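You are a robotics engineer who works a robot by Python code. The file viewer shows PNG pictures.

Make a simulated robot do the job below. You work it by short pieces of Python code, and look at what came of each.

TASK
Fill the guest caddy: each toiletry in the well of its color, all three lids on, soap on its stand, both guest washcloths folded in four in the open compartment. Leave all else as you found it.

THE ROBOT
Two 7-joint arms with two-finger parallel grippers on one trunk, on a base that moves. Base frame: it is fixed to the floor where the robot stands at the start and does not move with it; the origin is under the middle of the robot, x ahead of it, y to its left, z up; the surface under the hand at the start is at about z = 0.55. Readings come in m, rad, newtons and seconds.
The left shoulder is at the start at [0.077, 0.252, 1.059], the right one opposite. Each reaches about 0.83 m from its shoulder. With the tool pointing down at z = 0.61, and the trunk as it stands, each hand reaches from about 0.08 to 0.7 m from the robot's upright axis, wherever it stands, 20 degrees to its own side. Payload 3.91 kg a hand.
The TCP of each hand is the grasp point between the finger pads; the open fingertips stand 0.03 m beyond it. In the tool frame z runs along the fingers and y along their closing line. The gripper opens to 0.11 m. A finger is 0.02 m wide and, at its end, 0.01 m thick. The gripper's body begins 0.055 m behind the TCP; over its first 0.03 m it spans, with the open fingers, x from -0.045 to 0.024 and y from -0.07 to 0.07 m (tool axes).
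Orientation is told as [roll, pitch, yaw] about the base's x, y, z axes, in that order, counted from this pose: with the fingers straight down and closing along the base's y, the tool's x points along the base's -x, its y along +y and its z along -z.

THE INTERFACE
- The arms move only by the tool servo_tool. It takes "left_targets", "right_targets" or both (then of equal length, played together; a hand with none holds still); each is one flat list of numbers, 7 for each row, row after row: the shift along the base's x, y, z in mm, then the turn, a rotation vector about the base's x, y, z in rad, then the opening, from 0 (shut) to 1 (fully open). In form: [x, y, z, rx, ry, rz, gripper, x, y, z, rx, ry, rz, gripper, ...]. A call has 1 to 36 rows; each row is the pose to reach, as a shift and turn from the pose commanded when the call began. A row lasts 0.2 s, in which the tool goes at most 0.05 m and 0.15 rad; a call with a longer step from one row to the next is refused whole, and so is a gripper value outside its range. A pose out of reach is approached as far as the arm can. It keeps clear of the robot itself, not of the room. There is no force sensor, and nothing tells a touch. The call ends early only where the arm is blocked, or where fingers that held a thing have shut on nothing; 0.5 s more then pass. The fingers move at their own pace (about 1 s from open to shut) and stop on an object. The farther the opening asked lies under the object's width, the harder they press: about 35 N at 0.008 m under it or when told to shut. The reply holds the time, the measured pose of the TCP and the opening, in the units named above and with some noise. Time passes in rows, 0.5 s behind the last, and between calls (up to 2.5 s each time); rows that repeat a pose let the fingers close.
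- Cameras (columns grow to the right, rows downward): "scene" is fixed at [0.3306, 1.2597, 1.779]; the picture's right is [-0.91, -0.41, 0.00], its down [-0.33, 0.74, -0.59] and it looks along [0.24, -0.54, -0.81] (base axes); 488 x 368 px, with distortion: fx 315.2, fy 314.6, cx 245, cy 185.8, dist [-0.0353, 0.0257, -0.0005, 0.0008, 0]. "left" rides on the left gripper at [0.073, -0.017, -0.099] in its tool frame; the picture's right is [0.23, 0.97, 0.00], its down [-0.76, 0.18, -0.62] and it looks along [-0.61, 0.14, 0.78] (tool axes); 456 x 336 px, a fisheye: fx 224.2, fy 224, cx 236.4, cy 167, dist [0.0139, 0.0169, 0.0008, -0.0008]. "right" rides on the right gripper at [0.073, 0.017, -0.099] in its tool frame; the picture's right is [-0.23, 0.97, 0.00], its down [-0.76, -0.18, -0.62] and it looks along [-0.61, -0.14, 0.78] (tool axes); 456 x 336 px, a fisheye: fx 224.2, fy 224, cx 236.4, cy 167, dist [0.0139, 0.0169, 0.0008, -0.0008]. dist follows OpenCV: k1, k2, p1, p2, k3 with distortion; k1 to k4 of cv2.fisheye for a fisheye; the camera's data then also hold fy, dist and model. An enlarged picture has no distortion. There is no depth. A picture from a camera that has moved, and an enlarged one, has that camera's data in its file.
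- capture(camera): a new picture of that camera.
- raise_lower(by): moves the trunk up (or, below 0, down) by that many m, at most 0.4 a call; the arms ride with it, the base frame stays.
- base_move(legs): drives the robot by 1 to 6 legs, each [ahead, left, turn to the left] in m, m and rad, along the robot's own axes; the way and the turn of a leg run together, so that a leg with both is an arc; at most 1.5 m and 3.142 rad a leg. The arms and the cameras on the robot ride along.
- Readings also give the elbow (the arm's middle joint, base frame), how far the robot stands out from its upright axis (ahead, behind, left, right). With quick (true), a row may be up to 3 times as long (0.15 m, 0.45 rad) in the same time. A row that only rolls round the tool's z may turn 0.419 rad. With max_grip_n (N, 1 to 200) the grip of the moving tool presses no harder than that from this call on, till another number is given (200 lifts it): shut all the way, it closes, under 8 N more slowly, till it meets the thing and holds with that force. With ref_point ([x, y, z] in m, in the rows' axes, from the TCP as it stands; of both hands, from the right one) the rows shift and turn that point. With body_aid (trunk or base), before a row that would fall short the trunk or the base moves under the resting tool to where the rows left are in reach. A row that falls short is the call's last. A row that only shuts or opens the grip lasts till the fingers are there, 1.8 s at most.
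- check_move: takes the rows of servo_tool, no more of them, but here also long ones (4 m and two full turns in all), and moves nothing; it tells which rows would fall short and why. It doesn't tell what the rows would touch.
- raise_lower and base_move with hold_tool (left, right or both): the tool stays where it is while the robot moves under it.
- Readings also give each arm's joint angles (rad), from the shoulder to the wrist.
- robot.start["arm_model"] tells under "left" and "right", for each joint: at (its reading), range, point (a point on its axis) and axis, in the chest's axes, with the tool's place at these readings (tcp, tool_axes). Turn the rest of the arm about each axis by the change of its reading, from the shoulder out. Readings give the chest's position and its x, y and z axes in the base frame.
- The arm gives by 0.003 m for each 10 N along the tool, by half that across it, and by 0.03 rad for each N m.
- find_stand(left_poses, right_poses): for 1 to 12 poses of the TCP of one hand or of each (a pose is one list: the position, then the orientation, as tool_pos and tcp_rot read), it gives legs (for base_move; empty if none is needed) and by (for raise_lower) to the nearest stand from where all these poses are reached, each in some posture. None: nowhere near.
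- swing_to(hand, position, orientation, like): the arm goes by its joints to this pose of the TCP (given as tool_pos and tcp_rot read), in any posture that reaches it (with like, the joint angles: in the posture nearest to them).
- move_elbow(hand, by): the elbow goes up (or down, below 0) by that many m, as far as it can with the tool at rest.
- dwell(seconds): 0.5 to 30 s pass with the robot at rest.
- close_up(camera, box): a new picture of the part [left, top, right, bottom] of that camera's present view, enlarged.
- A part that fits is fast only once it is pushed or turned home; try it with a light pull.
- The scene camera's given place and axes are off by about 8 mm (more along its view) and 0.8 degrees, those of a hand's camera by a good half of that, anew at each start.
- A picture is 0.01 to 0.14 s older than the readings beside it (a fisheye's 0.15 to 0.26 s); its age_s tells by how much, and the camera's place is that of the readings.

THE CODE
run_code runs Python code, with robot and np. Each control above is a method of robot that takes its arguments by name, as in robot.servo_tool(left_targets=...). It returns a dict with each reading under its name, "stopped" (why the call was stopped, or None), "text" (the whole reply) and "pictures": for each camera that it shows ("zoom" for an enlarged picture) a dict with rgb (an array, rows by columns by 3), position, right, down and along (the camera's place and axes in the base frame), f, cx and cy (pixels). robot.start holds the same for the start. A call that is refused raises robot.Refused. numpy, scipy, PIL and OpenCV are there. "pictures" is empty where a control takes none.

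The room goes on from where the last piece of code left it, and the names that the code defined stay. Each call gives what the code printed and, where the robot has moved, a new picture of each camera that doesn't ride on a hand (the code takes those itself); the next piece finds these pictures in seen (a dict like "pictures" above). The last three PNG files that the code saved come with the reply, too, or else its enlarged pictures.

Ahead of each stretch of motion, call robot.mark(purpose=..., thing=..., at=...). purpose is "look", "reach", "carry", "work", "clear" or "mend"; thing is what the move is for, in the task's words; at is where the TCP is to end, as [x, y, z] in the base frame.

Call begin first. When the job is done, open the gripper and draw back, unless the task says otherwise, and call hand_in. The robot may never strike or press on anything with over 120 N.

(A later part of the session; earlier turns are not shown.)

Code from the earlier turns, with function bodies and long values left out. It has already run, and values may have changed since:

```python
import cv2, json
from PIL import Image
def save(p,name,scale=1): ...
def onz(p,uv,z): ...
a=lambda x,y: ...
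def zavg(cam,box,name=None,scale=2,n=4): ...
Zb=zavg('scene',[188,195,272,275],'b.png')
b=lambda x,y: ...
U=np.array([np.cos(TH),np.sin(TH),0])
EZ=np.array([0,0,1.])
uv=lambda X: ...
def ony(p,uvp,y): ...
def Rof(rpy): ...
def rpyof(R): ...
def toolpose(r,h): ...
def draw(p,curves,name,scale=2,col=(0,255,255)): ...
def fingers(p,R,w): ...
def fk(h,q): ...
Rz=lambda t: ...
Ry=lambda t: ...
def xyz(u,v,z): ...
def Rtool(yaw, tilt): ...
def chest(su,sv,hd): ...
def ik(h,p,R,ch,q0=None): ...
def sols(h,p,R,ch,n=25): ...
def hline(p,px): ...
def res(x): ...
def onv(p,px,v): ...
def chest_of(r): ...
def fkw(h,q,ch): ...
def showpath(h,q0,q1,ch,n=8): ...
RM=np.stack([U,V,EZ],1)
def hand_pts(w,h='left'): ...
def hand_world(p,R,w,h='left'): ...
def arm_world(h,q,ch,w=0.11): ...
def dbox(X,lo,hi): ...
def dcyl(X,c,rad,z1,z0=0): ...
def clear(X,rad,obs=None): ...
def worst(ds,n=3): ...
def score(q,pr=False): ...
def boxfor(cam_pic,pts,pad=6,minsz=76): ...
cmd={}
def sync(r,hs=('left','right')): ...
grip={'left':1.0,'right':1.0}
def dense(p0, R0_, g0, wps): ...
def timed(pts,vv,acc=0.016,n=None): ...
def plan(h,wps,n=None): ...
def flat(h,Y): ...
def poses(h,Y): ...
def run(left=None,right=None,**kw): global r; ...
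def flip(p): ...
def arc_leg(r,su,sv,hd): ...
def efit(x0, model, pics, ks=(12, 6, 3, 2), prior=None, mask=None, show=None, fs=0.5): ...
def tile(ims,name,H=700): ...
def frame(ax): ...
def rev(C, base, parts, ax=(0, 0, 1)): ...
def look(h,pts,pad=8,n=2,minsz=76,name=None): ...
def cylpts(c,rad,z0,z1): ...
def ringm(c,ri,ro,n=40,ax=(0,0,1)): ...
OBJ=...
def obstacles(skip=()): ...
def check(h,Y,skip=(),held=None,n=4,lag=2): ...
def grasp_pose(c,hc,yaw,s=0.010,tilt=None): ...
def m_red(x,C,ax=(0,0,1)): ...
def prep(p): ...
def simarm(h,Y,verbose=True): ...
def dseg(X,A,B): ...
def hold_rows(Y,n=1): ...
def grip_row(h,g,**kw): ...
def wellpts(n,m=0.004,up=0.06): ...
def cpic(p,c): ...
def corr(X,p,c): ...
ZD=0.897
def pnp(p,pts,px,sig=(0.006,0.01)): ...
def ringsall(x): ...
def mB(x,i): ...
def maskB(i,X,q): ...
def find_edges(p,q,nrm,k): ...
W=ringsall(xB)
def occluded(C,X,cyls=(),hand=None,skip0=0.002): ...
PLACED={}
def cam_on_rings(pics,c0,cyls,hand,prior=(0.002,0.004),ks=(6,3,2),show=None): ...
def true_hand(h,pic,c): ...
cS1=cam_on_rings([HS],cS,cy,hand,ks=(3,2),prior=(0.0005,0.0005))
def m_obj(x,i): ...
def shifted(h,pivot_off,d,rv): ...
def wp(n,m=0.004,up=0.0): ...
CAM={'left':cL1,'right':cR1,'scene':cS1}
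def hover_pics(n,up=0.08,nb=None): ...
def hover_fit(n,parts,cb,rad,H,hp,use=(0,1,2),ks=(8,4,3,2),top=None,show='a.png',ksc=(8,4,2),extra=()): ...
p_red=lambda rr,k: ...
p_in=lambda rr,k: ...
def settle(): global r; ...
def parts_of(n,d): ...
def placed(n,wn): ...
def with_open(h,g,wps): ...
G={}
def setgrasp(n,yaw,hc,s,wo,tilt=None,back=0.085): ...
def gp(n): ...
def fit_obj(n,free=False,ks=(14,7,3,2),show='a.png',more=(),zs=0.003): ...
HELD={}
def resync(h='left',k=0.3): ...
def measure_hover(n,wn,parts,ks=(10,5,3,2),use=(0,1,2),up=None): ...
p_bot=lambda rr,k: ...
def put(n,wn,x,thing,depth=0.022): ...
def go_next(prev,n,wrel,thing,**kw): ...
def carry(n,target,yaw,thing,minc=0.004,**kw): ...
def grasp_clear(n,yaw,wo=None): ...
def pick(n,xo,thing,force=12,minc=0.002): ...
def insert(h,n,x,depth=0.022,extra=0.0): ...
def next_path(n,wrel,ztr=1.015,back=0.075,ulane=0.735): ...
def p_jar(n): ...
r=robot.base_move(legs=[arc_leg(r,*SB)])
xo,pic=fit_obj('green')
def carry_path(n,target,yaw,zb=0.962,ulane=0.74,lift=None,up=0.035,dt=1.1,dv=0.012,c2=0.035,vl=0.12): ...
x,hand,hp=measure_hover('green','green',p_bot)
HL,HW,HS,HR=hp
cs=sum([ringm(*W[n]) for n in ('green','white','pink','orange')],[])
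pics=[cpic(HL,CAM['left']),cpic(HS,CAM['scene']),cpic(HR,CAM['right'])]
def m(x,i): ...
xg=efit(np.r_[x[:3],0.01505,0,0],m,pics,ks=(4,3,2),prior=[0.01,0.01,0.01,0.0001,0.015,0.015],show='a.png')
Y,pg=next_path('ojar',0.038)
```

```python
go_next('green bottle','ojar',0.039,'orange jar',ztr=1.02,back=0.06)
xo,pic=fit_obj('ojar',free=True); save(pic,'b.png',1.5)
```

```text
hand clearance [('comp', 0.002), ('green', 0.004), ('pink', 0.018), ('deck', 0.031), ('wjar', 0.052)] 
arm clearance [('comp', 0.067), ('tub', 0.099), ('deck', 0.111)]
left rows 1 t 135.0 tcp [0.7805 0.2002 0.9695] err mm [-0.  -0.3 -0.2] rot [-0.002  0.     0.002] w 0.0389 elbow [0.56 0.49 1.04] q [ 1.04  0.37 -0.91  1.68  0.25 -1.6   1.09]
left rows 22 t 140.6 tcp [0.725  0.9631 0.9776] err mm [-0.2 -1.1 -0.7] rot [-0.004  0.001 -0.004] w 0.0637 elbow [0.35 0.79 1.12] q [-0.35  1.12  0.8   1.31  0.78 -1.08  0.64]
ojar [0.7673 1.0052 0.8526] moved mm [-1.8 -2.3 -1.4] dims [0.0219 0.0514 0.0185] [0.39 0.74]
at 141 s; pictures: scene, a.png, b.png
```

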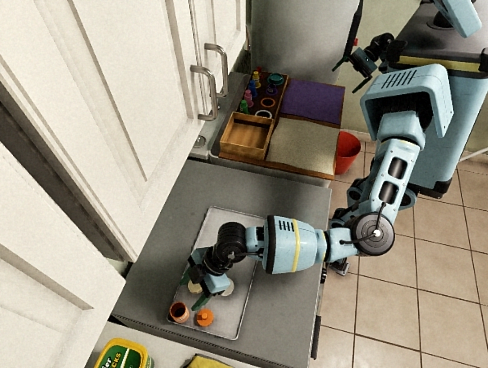

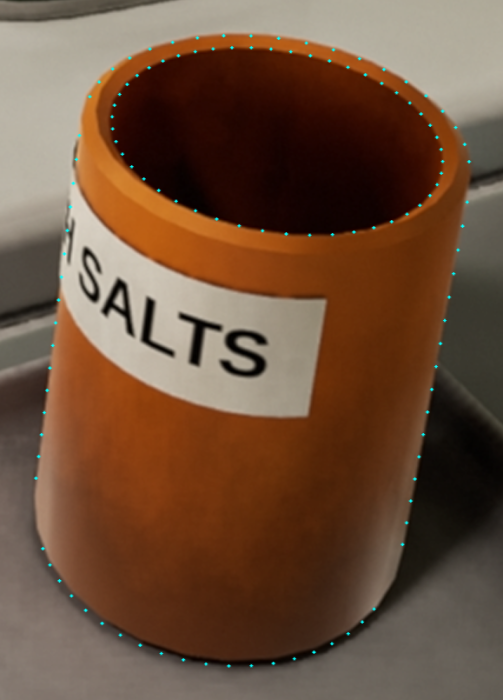

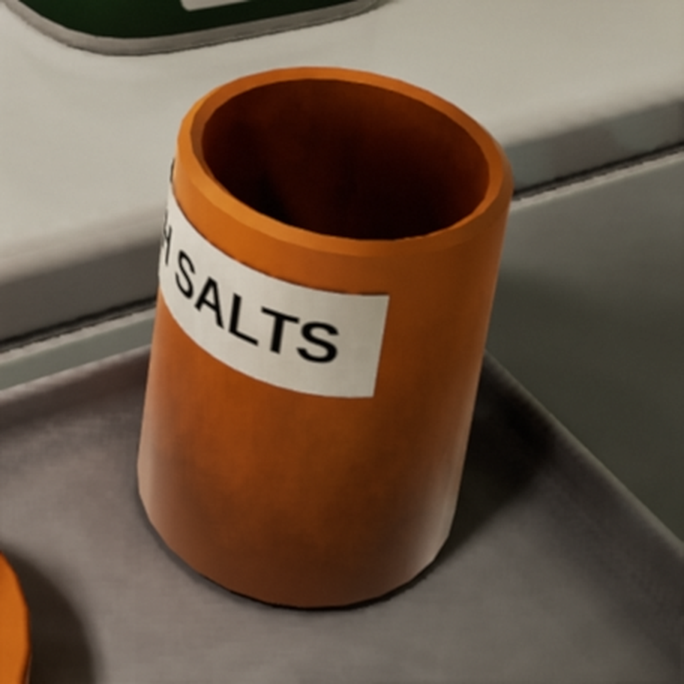

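```python
OBJ['ojar']['d']=np.array([0.022,0.0505,0.019]);OBJ['ojar']['r']=0.022;OBJ['ojar']['H']=0.0505
pick('ojar',xo,'orange jar',force=12)
carry('ojar',W['orange'][0]+xyz(0.001,-0.002,0.0115)+EZ*0.0065,-12,'orange jar to the orange well',ulane=0.715,up=0.045,dv=0.02)
x,hand,hp=measure_hover('ojar','orange',p_jar('ojar'))
```

```text
hand clearance [('ojar', 0.01), ('tray', 0.028), ('washer', 0.029), ('olid', 0.032)] 
left rows 7 t 144.6 tcp [0.7616 0.998  0.9107] err mm [ 1.2 -1.   0.8] rot [ 0.002 -0.004  0.002] w 0.043 elbow [0.41 0.76 1.12] q [ 0.14  1.18  0.23  0.83  0.88 -0.8   0.51]
held [ 0.0288 -0.0003  0.0513]
hand clearance [('tray', 0.031), ('pjar', 0.031), ('washer', 0.032), ('deck', 0.035), ('olid', 0.035), ('wjar', 0.04)] ('held', [('tray', 0.003), ('washer', 0.004), ('deck', 0.006), ('comp', 0.021), ('olid', 0.023), ('tub', 0.038)])
arm clearance [('tub', 0.072), ('comp', 0.084), ('washer', 0.097)]
left rows 26 t 151.1 tcp [0.7044 0.1067 0.9738] err mm [0.4 0.4 0.8] rot [-0.002 -0.005 -0.001] w 0.043 elbow [0.54 0.42 1.02] q [ 1.03  0.17 -1.    1.69  0.16 -1.69  1.11]
pred [0.7118 0.1081 0.9039]
cams [[0.29, 0.88], [0.25, 0.92], [0.45, 0.86]] left corr [-0.0016  0.0022 -0.0097  0.0012  0.0165  0.007 ]
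obj [0.714  0.107  0.9008] r 0.02229 tilt [0.0046 0.0106] [0.26 0.88] to well mm [-1.29 -1.08 -3.82] in tool [ 0.0289 -0.001   0.0552]
told-true [ 0.0017 -0.0034  0.0116]
at 152 s; pictures: scene, a.png, b.png
```

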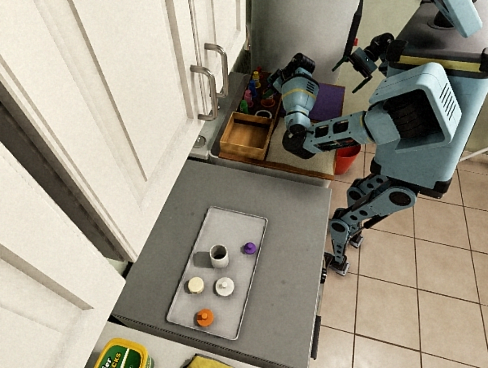

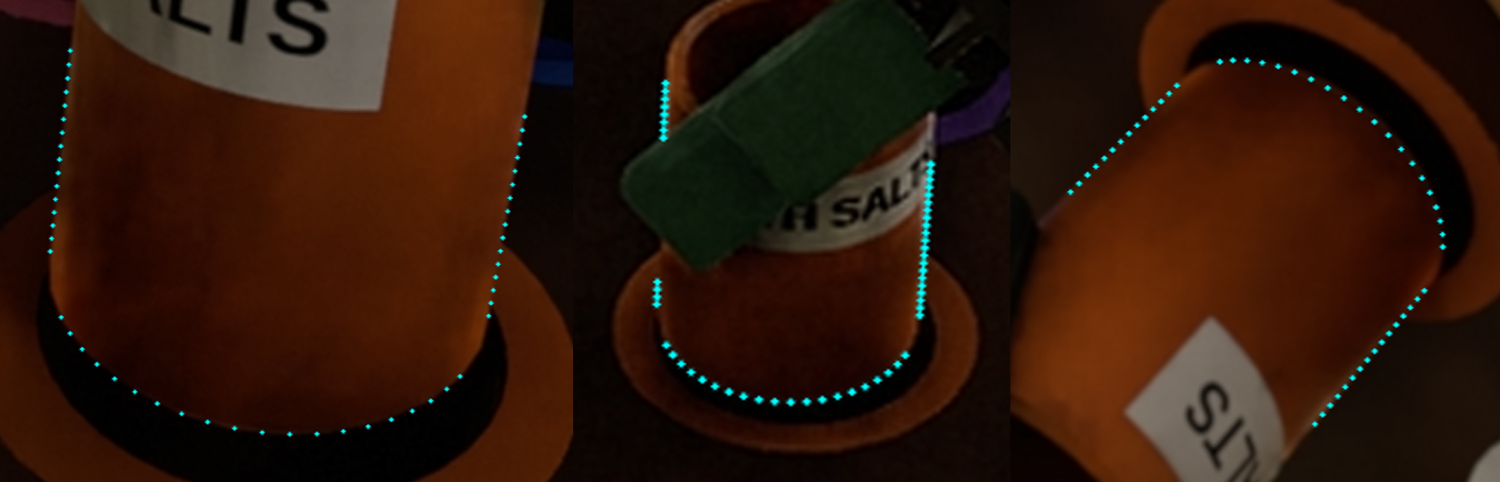

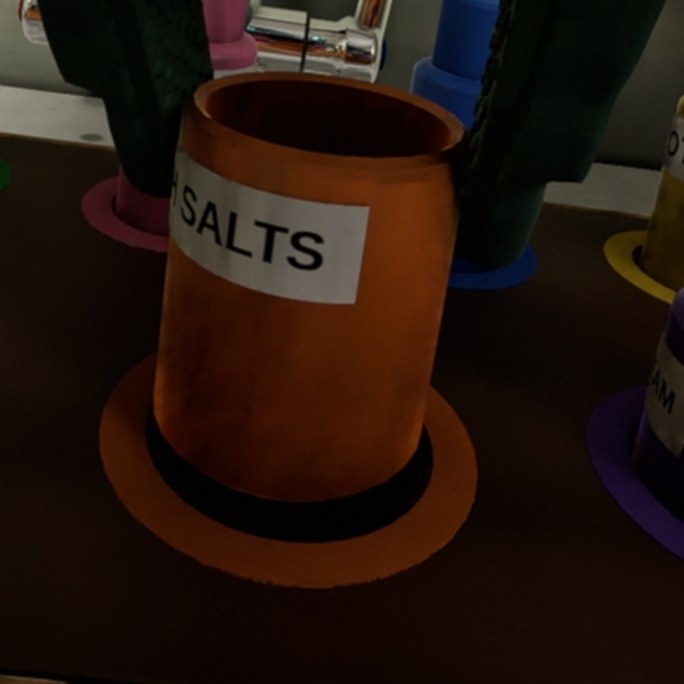

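```python
put('ojar','orange',x,'orange jar into the orange well')
setgrasp('wjar',34,0.068,0.018,0.074); print([grasp_clear('wjar',y) for y in (25,34,45)])
go_next('orange jar','wjar',0.058,'white jar',ulane=0.715,back=0.065)
xo,pic=fit_obj('wjar',free=True); save(pic,'b.png',1.5)
```

```text
left rows 9 t 153.6 tcp [0.7031 0.1056 0.9493] err mm [0.5 0.5 2.2] rot [-0.002 -0.007  0.   ] w 0.043 elbow [0.53 0.42 1.01] q [ 1.    0.17 -1.02  1.66  0.13 -1.64  1.12]
z held up by mm 1.5
[[('wlid', 0.038), ('tray', 0.052), ('washer', 0.053)], [('wlid', 0.039), ('tray', 0.052), ('washer', 0.053)], [('wlid', 0.042), ('tray', 0.052), ('washer', 0.053)]]
hand clearance [('ojar', 0.007), ('deck', 0.009), ('pjar', 0.02), ('tub', 0.041), ('pink', 0.043)] 
arm clearance [('tub', 0.073), ('comp', 0.074), ('deck', 0.1)]
left rows 1 t 154.2 tcp [0.7029 0.1058 0.9476] err mm [0.3 0.7 0.5] rot [-0.002 -0.002  0.   ] w 0.058 elbow [0.53 0.42 1.01] q [ 1.    0.17 -1.02  1.65  0.13 -1.64  1.12]
left rows 20 t 158.9 tcp [0.6577 0.7914 1.0022] err mm [0.3 0.3 0.4] rot [ 0.004  0.001 -0.004] w 0.0729 elbow [0.27 0.77 1.07] q [-0.5   0.83  0.94  2.08  0.65 -1.4   0.78]
wjar [0.7111 0.8303 0.8529] moved mm [0.8 4.1 0.3] dims [0.0264 0.0697 0.0231] [0.36 0.77]
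at 159 s; pictures: scene, c.png, a.png, b.png
```

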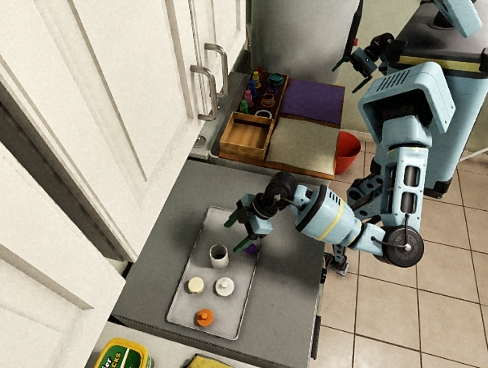

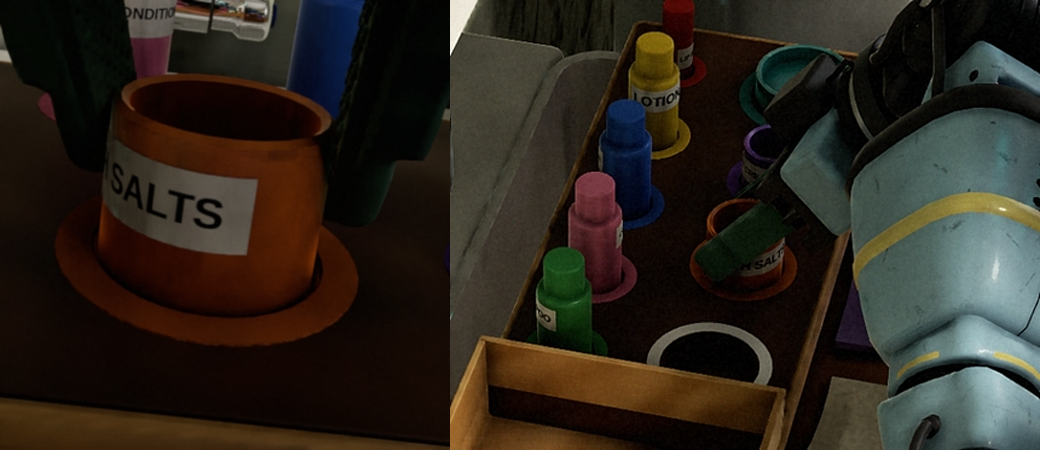

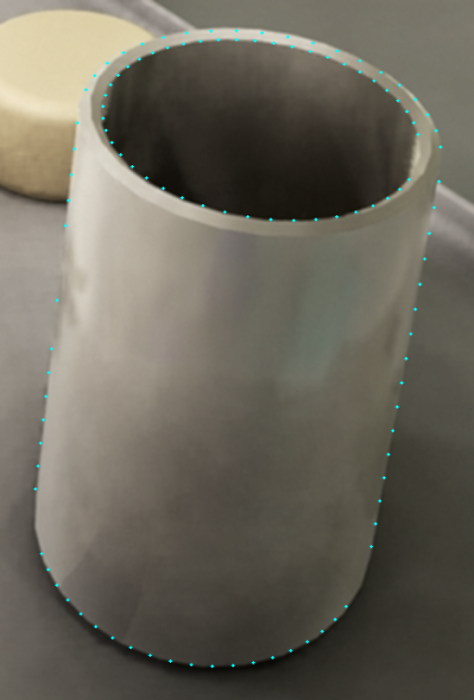

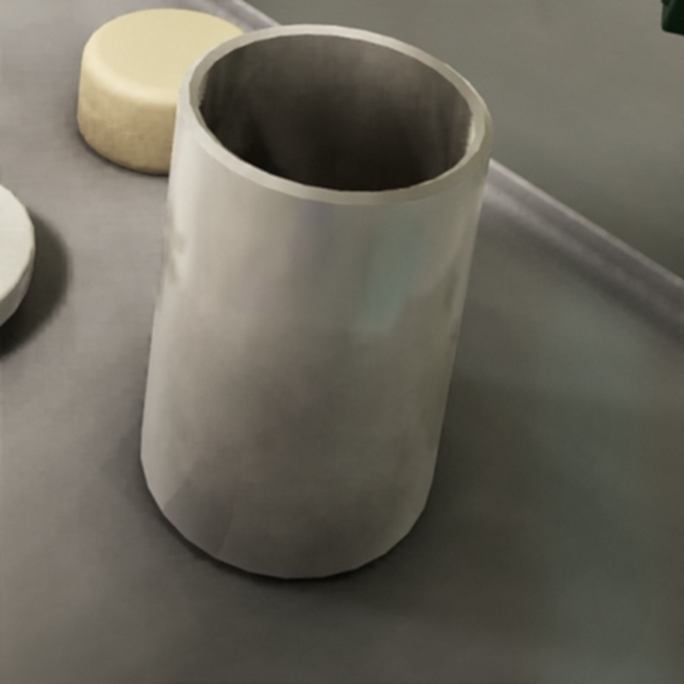

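```python
pick('wjar',xo,'white jar',force=15)
carry('wjar',W['white'][0]+xyz(0.0,-0.0035,0.011)+EZ*0.007,-5,'white jar to the white well',ulane=0.715,up=0.048,dv=-0.003,c2=0.02)
p_w=lambda rr,k:[('side',rr,0.002,0.04,24),('near',rr-0.0003,0.0002)] if k!=1 else [('side',rr,0.012,0.064,40)]
x,hand,hp=measure_hover('wjar','white',p_w)
```

```text
hand clearance [('wjar', 0.01), ('wlid', 0.036), ('tray', 0.053), ('washer', 0.054)] 
left rows 7 t 162.7 tcp [0.7024 0.8243 0.9354] err mm [ 0.7 -0.3  0.3] rot [-0.     0.     0.002] w 0.0508 elbow [0.3  0.77 1.07] q [-0.39  0.9   0.72  1.79  0.6  -1.17  0.77]
held [ 0.0424 -0.0003  0.0715]
hand clearance [('comp', 0.029), ('ojar', 0.042), ('wlid', 0.047), ('green', 0.052), ('tray', 0.056), ('washer', 0.057)] ('held', [('tray', 0.003), ('washer', 0.004), ('deck', 0.006), ('comp', 0.014), ('wlid', 0.029), ('tub', 0.038)])
arm clearance [('cab', 0.015), ('washer', 0.149), ('comp', 0.189)]
left rows 21 t 167.7 tcp [0.7017 0.1912 0.9965] err mm [ 0.4 -0.3 -0.8] rot [-0.001 -0.004  0.004] w 0.0508 elbow [0.54 0.48 1.02] q [ 0.98  0.34 -0.92  1.94  0.18 -1.85  1.16]
pred [0.7103 0.1935 0.904 ]
cams [[0.28, 0.88], [0.32, 0.92], [0.24, 0.85]] left corr [-0.0024  0.0016 -0.0091  0.0033  0.0156  0.008 ]
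obj [0.7093 0.1927 0.9041] r 0.02616 tilt [-0.0049  0.0075] [0.24 0.85] to well mm [ 4.16  0.97 -7.11] in tool [ 0.0431 -0.0012  0.071 ]
told-true [ 0.0026 -0.0032  0.0108]
at 168 s; pictures: scene, a.png, b.png
```

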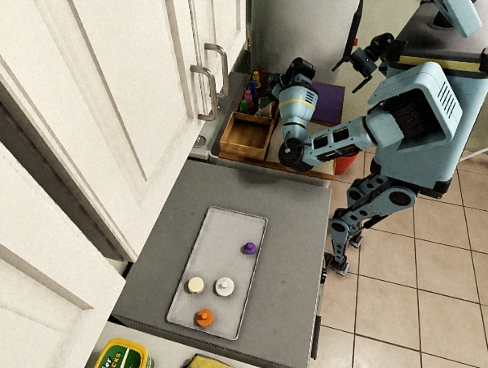

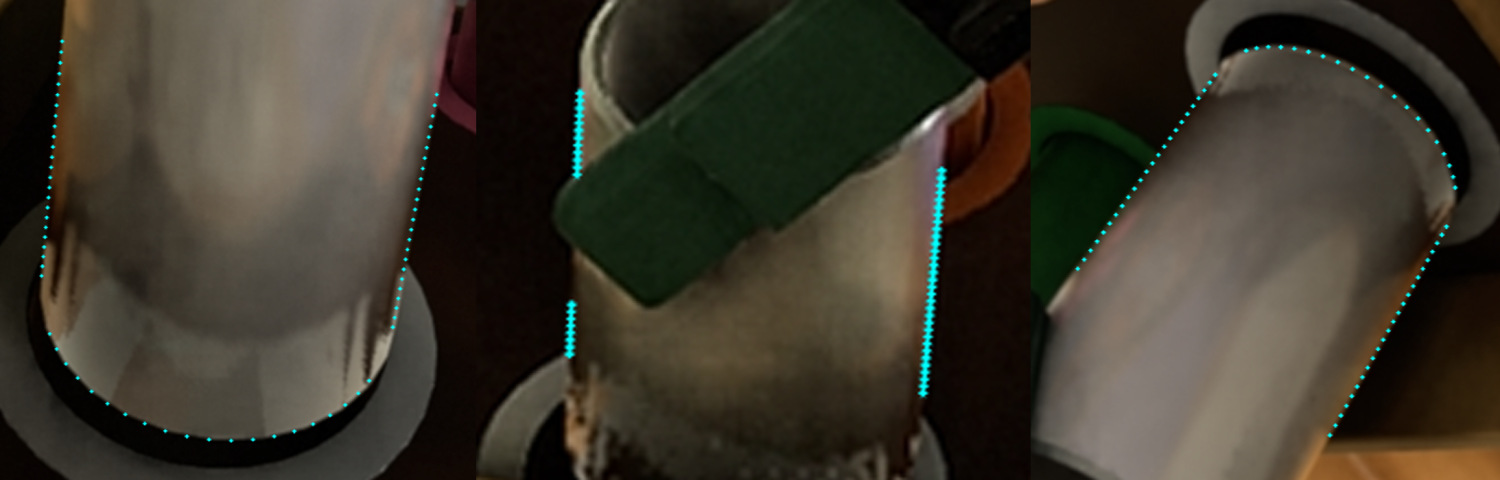

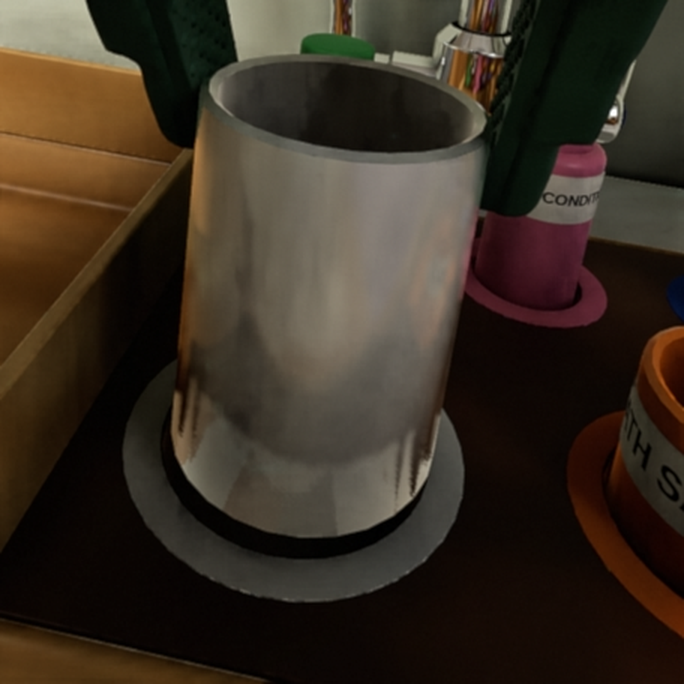

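```python
put('wjar','white',x,'white jar into the white well')
for n in('plid','wlid','olid'): OBJ[n]['d'][[1,3,4]]=[0.029,0.006,0.012];OBJ[n]['H']=0.029
def lidgrasp(n,yaw,tilt=25,low=0.0145):
    t=np.radians(tilt); al=0.03*np.sin(t)-0.01*np.cos(t)+0.001; dn=0.03*np.cos(t)+0.01*np.sin(t); s=al/np.sin(t)
    setgrasp(n,yaw,low+dn-s*np.cos(t),s,0.04,tilt=tilt,back=0.06)
lidgrasp('plid',30); print(G['plid'])
Y,pg=next_path('plid',0.062,ulane=0.70,back=0.05,ztr=1.02); print(check('left',Y,n=5)); simarm('left',Y)
```

```text
left rows 9 t 170.2 tcp [0.7065 0.1925 0.9689] err mm [1.  0.1 0.8] rot [-0.002 -0.004  0.004] w 0.0508 elbow [0.53 0.49 1.01] q [ 0.94  0.35 -0.93  1.9   0.15 -1.78  1.17]
z held up by mm 0.7
{'yaw': 30, 'hc': np.float64(0.036017508911015426), 's': np.float64(0.01092113237805691), 'wo': 0.04, 'tilt': 25, 'back': 0.06}
hand clearance [('comp', -0.001), ('wjar', 0.004), ('ojar', 0.025), ('deck', 0.03), ('plid', 0.047)] 
[('comp', -0.001), ('wjar', 0.004), ('ojar', 0.025), ('deck', 0.03), ('plid', 0.047)]
2 [0.7  0.19 1.  ] 0.0 [ 0.97  0.34 -0.92  1.96  0.18 -1.86  1.16] elbow [0.54 0.48 1.02]
5 [0.69 0.29 1.02] 0.0 [ 1.06  0.62 -0.9   2.12  0.56 -1.96  1.37] elbow [0.56 0.57 1.06]
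8 [0.68 0.42 1.01] 0.0 [ 0.89  0.98 -0.71  2.29  0.78 -1.88  1.48] elbow [0.52 0.68 1.1 ]
11 [0.65 0.54 1.  ] 0.0 [ 0.64  1.57 -0.67  2.4   0.94 -1.41  1.62] elbow [0.43 0.78 1.23]
14 [0.61 0.66 0.99] 0.0 [ 0.66  2.03 -1.04  2.36  0.92 -0.85  1.66] elbow [0.36 0.78 1.36]
17 [0.6  0.75 0.96] 0.0 [ 0.67  2.08 -1.27  2.18  0.86 -0.6   1.63] elbow [0.35 0.78 1.37]
arm clearance [('tub', 0.073), ('comp', 0.079), ('washer', 0.093)]
at 170 s; pictures: scene, c.png
```

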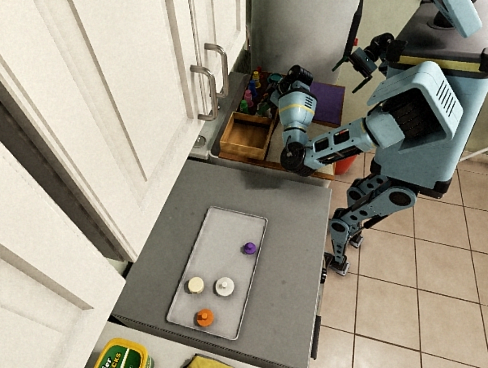

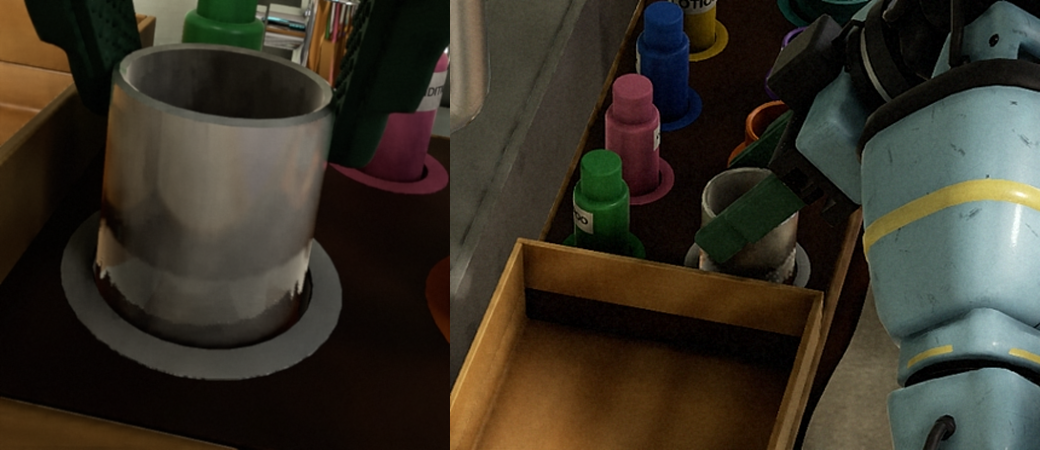

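```python
lidgrasp('plid',34,tilt=38); G['plid']['back']=0.065; print(G['plid'])
Y,pg=next_path('plid',0.058,ulane=0.72,back=0.05,ztr=1.015); print(check('left',Y,n=5)); simarm('left',Y)
robot.mark(purpose='clear',thing='white jar',at=Y[4,:3].tolist()); run(left=Y[:1])
robot.mark(purpose='reach',thing='purple lid',at=pg.tolist()); run(left=Y[1:]); settle()
xo,pic=fit_obj('plid',free=True); save(pic,'b.png',2)
JS=look('scene',sum([wp(k,0,0.05) for k in('teal','purple','orange','white')],[]),pad=2,minsz=60,n=5,name='c.png')
```

```text
{'yaw': 34, 'hc': np.float64(0.029462750822634363), 's': np.float64(0.018824852923551953), 'wo': 0.04, 'tilt': 38, 'back': 0.065}
hand clearance [('comp', 0.001), ('wjar', 0.002), ('ojar', 0.027), ('deck', 0.03), ('green', 0.048)] 
[('comp', 0.001), ('wjar', 0.002), ('ojar', 0.027), ('deck', 0.03), ('green', 0.048)]
2 [0.69 0.19 1.  ] 0.0 [ 0.97  0.34 -0.92  1.96  0.18 -1.87  1.16] elbow [0.54 0.48 1.02]
5 [0.71 0.31 1.02] 0.0 [ 0.95  0.61 -0.83  2.14  0.33 -1.96  1.31] elbow [0.54 0.57 1.04]
8 [0.68 0.44 1.01] 0.0 [ 0.72  0.98 -0.66  2.37  0.45 -1.9   1.48] elbow [0.49 0.69 1.07]
11 [0.63 0.56 1.  ] 0.0138 [ 1.96  1.6  -2.14  2.46  0.6  -1.45  1.8 ] elbow [0.42 0.79 1.23]
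14 [0.59 0.69 0.99] 0.0034 [ 1.79  2.09 -2.01  2.46  0.54 -1.21  1.54] elbow [0.26 0.81 1.23]
17 [0.59 0.74 0.95] 0.0 [ 1.79  2.13 -2.11  2.33  0.46 -1.05  1.54] elbow [0.24 0.81 1.22]
arm clearance [('tub', 0.073), ('comp', 0.079), ('washer', 0.093)]
left rows 1 t 170.7 tcp [0.7065 0.1925 0.9679] err mm [ 1.   0.1 -0.2] rot [-0.001 -0.004  0.004] w 0.0577 elbow [0.53 0.49 1.01] q [ 0.94  0.35 -0.93  1.9   0.15 -1.78  1.17]
left rows 17 t 173.9 tcp [0.6324 0.573  0.9957] err mm [  45.4 -162.9   46.2] rot [-0.005  0.003 -0.15 ] w 0.0419 elbow [0.36 0.79 1.13] q [-0.34  1.2   0.32  2.51  0.51 -1.63  1.5 ]
plid [0.6314 0.7642 0.8538] moved mm [ 1.3 -0.1 -0.2] dims [0.0185 0.0287 0.0075 0.0041 0.0175] [0.55 0.72]
at 174 s; pictures: scene, a.png, b.png, c.png
```

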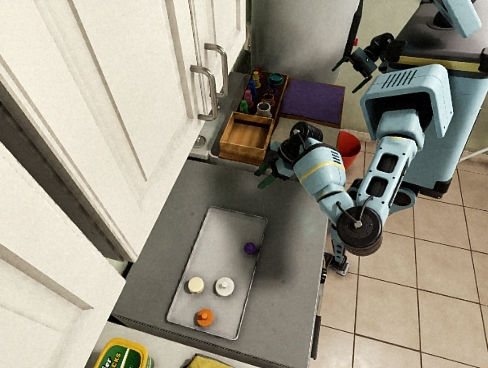

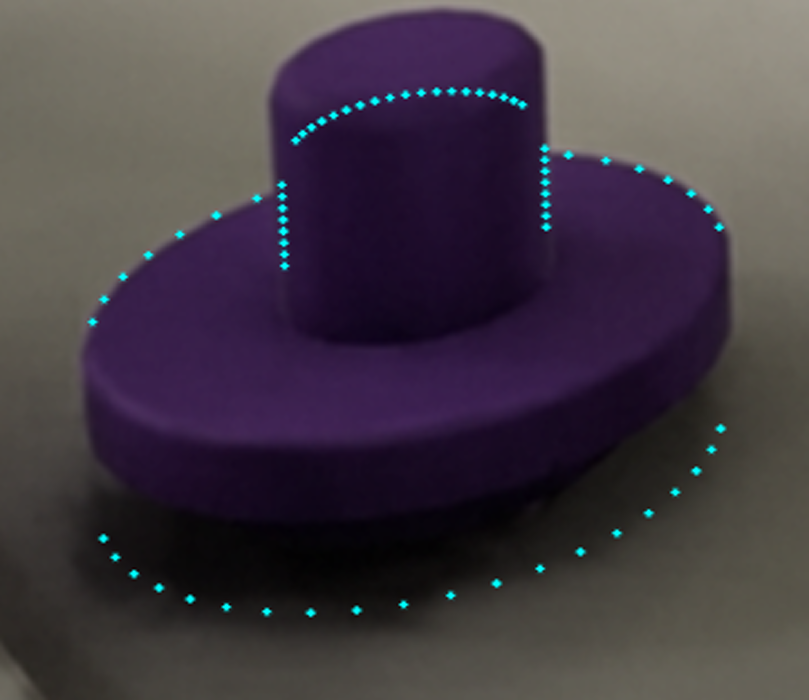

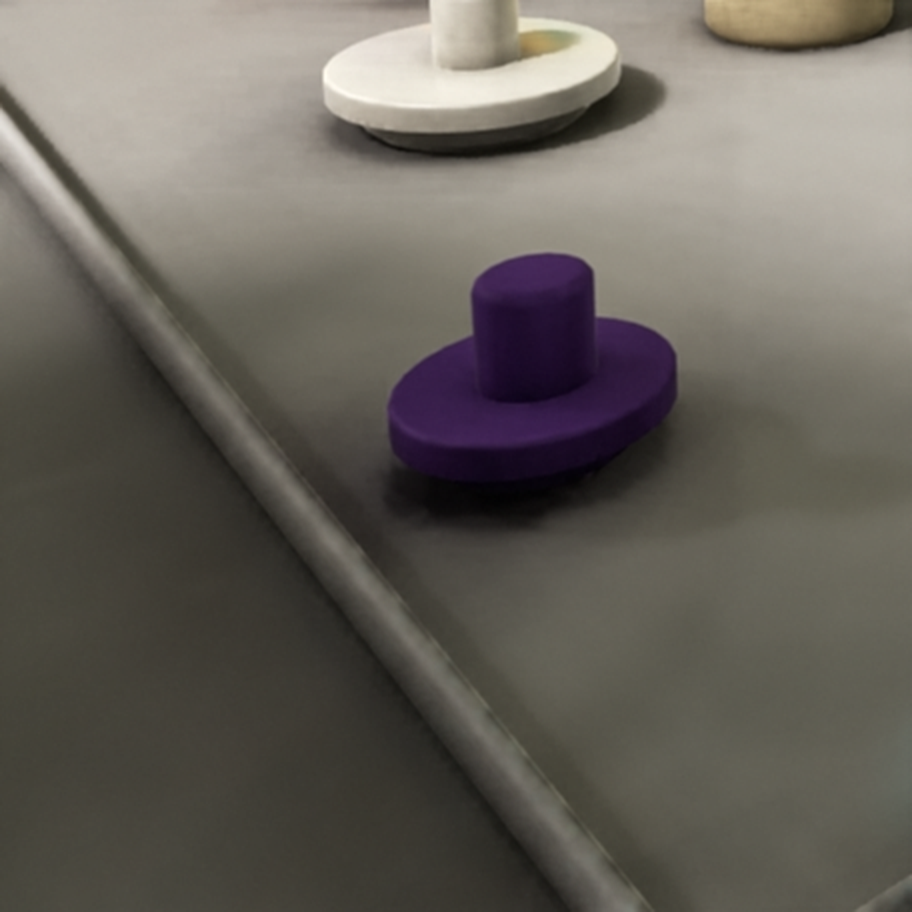

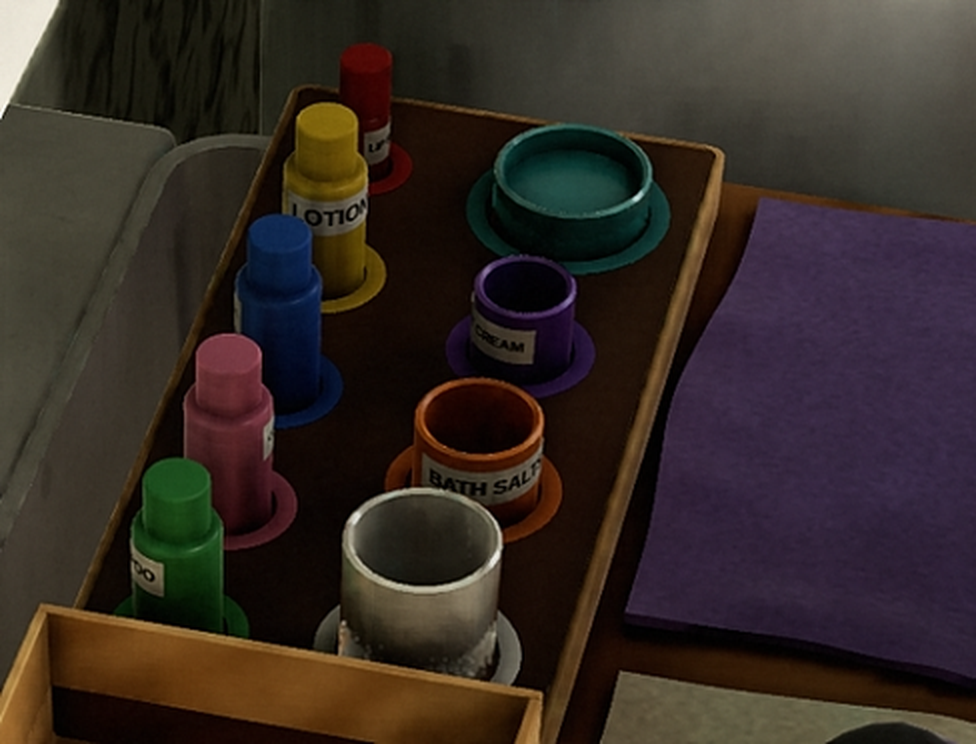

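```python
sync(r,('left',)); grip['left']=0.04/0.11
for n in('plid','wlid','olid'): OBJ[n]['d'][[1,3,4]]=[0.029,0.008,0.013]
def reach_ok(h,Y):
    t=robot.check_move(**{h+'_targets':flat(h,Y)})['text']
    if 'every row is in reach' not in t: print(t)
    return 'every row is in reach' in t
lidgrasp('plid',30,tilt=38,low=0.0152); G['plid']['back']=0.06
pg,Rg=gp('plid'); pre=pg-Rg[:,2]*0.06
Y=plan('left',[dict(p=xyz(0.625,0.68,0.975),R=Rg,c=0.05,v=0.035),dict(p=pre,v=0.035)]); check('left',Y); simarm('left',Y); assert reach_ok('left',Y)
robot.mark(purpose='reach',thing='purple lid',at=pg.tolist()); run(left=Y); settle()
pic=look('left',cylpts(OBJ['plid']['c'],0.025,0.85,0.89),pad=4); draw(pic,rev(pic['position'],OBJ['plid']['c'],parts_of('plid',OBJ['plid']['d'])),'b.png')
```

```text
hand clearance [('plid', 0.048), ('tray', 0.064), ('washer', 0.065), ('comp', 0.13)] 
2 [0.63 0.63 0.98] 0.0 [-1.1   1.26  0.94  2.45  0.53 -1.35  1.6 ] elbow [0.33 0.81 1.2 ]
5 [0.6  0.72 0.96] 0.0 [-1.1   0.96  0.93  2.34  0.51 -1.13  1.33] elbow [0.24 0.8  1.18]
arm clearance [('washer', 0.182), ('cab', 0.183), ('tub', 0.238)]
left rows 8 t 176.3 tcp [0.5873 0.7409 0.9466] err mm [-0.4  0.4  0.3] rot [ 0.005 -0.    -0.004] w 0.0419 elbow [0.19 0.77 1.1 ] q [-0.82  0.71  0.86  2.31  0.51 -1.19  0.97]
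at 177 s; pictures: scene, b.png
```

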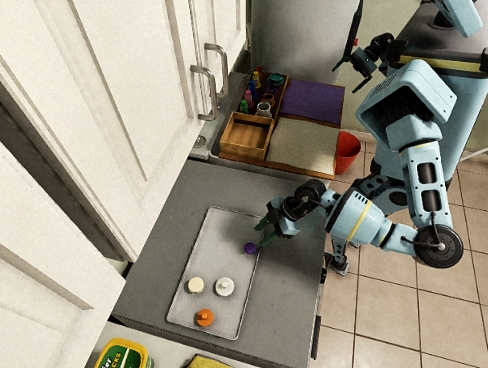

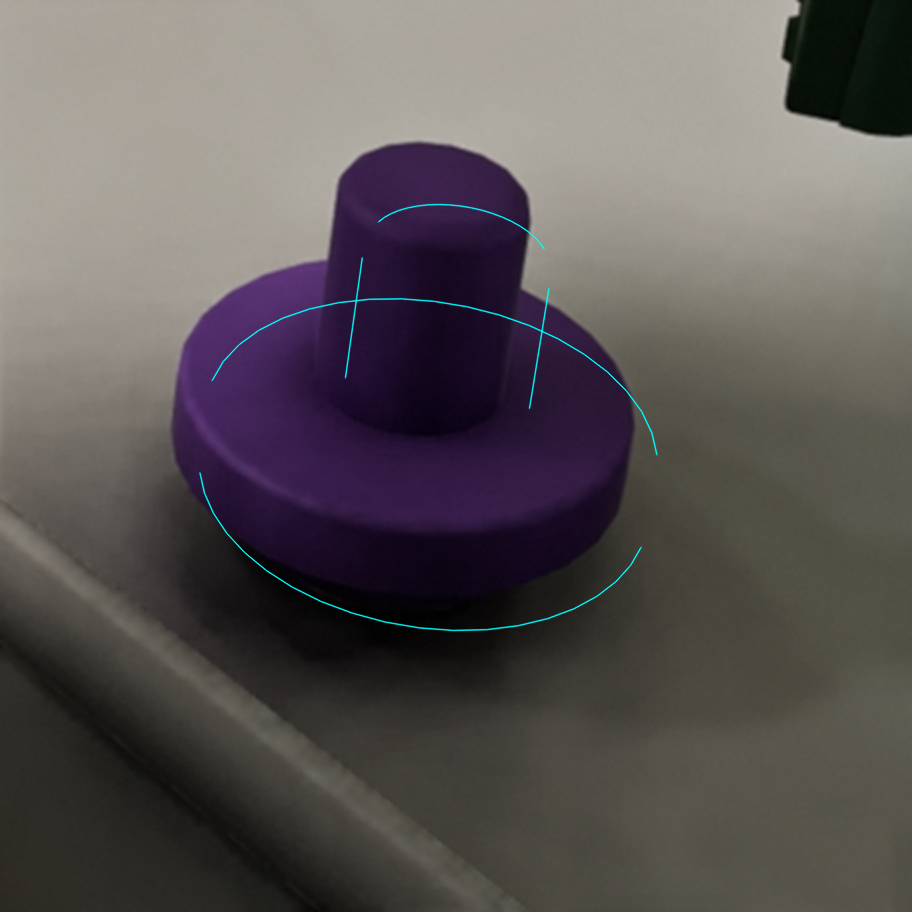

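```python
def lid_parts(d,k):
    P_=[('far',d[0]-0.0003,d[4]-0.0002,0.9),('near',d[0]-0.0003,d[3]+0.0002,0.9),('far',d[2]-0.0004,d[1]-0.0003),('side',d[2],d[4]+0.003,d[1]-0.002,8)]
    return P_
def fit_lid(n,pic,Zs,c0,free=1.0,ks=(16,8,4,2)):
    pics=[pic,Zs]; o=OBJ[n]
    def m(x,i): return rev(pics[i]['position'],x[:3]-(x[8:11] if i else 0),lid_parts(x[3:8],i))
    def mk(i,X,q):
        return ~occluded(pics[i]['position'],X,[(c0-(xyz(0.004,-0.004,0) if i else 0)+EZ*0.0155,0.0075,0.015)],None)|(X[:,2]>c0[2]+o['d'][4]+0.001)
    x=efit(np.r_[c0,o['d'],xyz(0.004,-0.004,0)],m,pics[:1],ks=ks[:2],prior=np.r_[0.01,0.01,0.0003,0.0001,0.0005,0.0001,0.0005,0.0005,0.001,0.001,0.0003],mask=mk)
    x=efit(x,m,pics,ks=(5,3,2),prior=np.r_[0.01,0.01,0.0001,np.array([0.0003,0.003,0.0003,0.003,0.003])*free,0.0003,0.0003,0.0001],mask=mk,show='a.png')
    print(n,uv(x[:3]),x[3:8],uv(x[8:11]),np.round(efit.last[2:],2)); return x
c0=onz(pic,b(432,196),0.8535+0.032); c0[2]=0.8535; print(uv(c0))
OBJ['plid']['d']=np.array([0.019,0.032,0.0075,0.009,0.015])
xl=fit_lid('plid',pic,Zb,c0)
```

```text
[0.6309 0.7683 0.8535]
plid [0.6231 0.7623 0.8538] [0.0181 0.0381 0.0074 0.0153 0.0212] [-0.0021 -0.012   0.    ] [0.34 0.85]
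at 177 s; pictures: a.png
```

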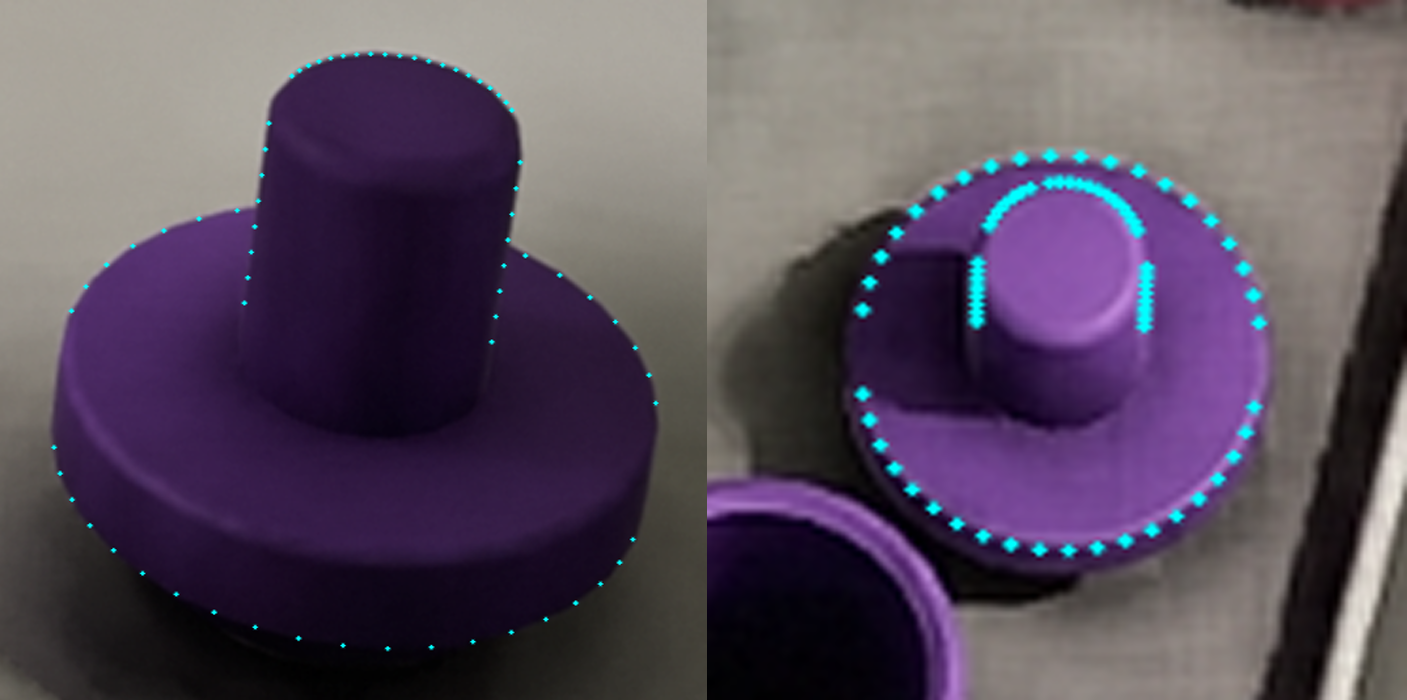

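```python
def fit_lid(n,pic,Zs,c0,off=xyz(0.0035,-0.004,0),pd=(0.001,0.003,0.0005,0.003,0.003),pz=0.0001,ks=(16,8)):
    pics=[pic,Zs]; o=OBJ[n]
    def m(x,i):
        P_=lid_parts(x[3:8],i)
        return rev(pics[i]['position'],x[:3]-(off if i else 0),[P_[0],P_[2]] if i else P_)
    def mk(i,X,q):
        return ~occluded(pics[i]['position'],X,[(c0-(off if i else 0)+EZ*0.0155,0.0075,0.015)],None)|(X[:,2]>c0[2]+o['d'][4]+0.0025)
    x=efit(np.r_[c0,o['d']],m,pics[:1],ks=ks,prior=np.r_[0.01,0.01,0.0003,0.0001,0.0005,0.0001,0.0005,0.0005],mask=mk)
    x=efit(x,m,pics,ks=(6,3,2),prior=np.r_[0.01,0.01,pz,pd],mask=mk,show='a.png')
    print(n,uv(x[:3]),x[3:8],np.round(efit.last[2:],2)); return x
xl=fit_lid('plid',pic,Zb,c0)
im=np.clip((pic['rgb']/255.)**0.5*255,0,255).astype(np.uint8); Image.fromarray(cv2.resize(im[200:380,60:340],None,fx=3,fy=3,interpolation=cv2.INTER_CUBIC)).save('b.png')
```

```text
plid [0.6303 0.7676 0.8538] [0.019  0.0332 0.0079 0.0092 0.0154] [0.44 0.73]
at 177 s; pictures: a.png, b.png
```

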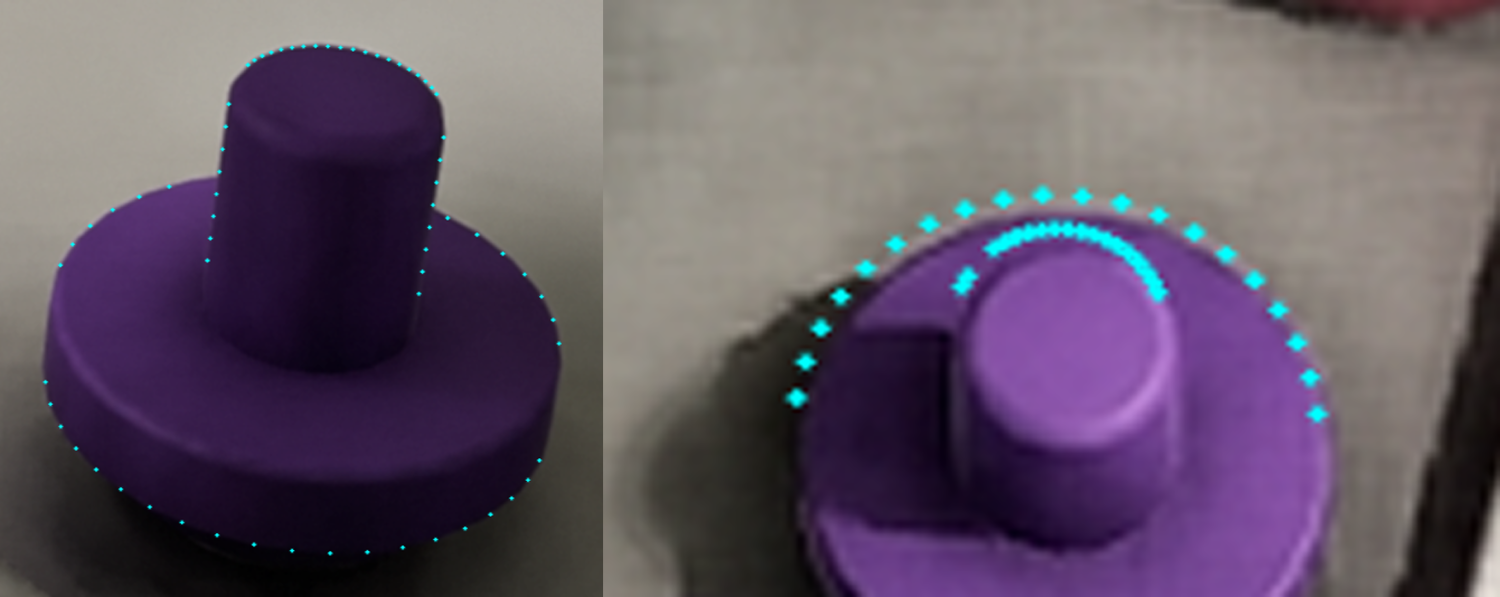

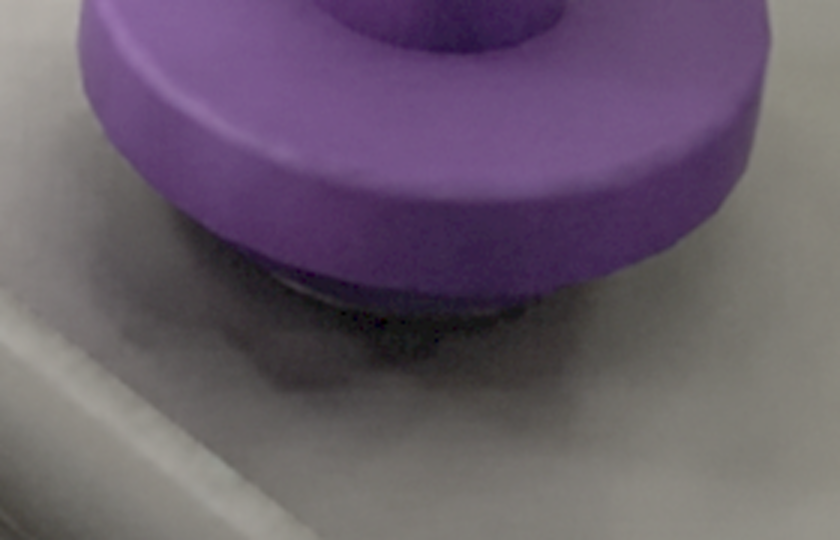

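```python
JR=look('right',sum([wp(k,0,0.05) for k in('purple','orange','white')],[]),pad=2,n=4)
CAM['scene']=cam_on_rings([JS],cS1,list(PLACED.values()),None,ks=(3,2),prior=(0.0003,0.0003)); print(CAM['scene']-cS1,efit.last[2:])
CAM['right']=cam_on_rings([JR],CAM['right'],list(PLACED.values()),None,ks=(4,2),prior=(0.001,0.002)); print(CAM['right'],efit.last[2:])
pics=[cpic(JS,CAM['scene']),cpic(JR,CAM['right'])]
MOUTH={}; cur=[[],[]]
for n,wn in (('teal','teal'),('pjar','purple'),('ojar','orange'),('wjar','white')):
    o=OBJ[n]; ps=pics[:1] if n=='teal' else pics
    def m(x,i): return rev(ps[i]['position'],x[:3],[('full',x[4],-0.0001),('far',x[3]-0.0003,-0.0003,0.9),('side',x[3],-0.014,-0.003,8)])
    oth=[v for k,v in PLACED.items() if k!=n]
    x=efit(np.r_[W[wn][0][:2],ZD-0.0215+o['H'],o['r'],o['r']-0.003],m,ps,ks=(3,2,2),prior=[0.003,0.003,0.002 if n!='teal' else 0.0001,0.0003,0.0005],mask=lambda i,X,q:~occluded(ps[i]['position'],X,oth))
    MOUTH[n]=x; print(n,uv(x[:3]),'off well',((x[:3]-W[wn][0])@RM*1000).round(1),x[3:],np.round(efit.last[2:],2))
    for i in range(len(ps)): cur[i]+=m(x,i)
draw(pics[0],cur[0],'a.png');draw(pics[1],cur[1],'b.png')
```

```text
[-0.     -0.0001  0.     -0.0001  0.      0.    ] (0.2671378900476907, 0.8906882591093117)
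[-0.0029 -0.0013  0.0022 -0.0039 -0.0084  0.0003] (0.20372080160656786, 0.9017543859649123)
teal [ 0.7116 -0.0571  0.915 ] off well [ 0.4  1.6 18. ] [0.0282 0.0277] [0.35 0.74]
pjar [0.7118 0.0278 0.9253] off well [-0.2  0.7 28.3] [0.0186 0.0147] [0.26 0.88]
ojar [0.7121 0.1062 0.9274] off well [-0.6  0.3 30.4] [0.0224 0.0187] [0.28 0.93]
wjar [0.7135 0.1942 0.9455] off well [ 0.1  0.5 48.5] [0.0263 0.0226] [0.32 0.83]
at 177 s; pictures: a.png, b.png
```

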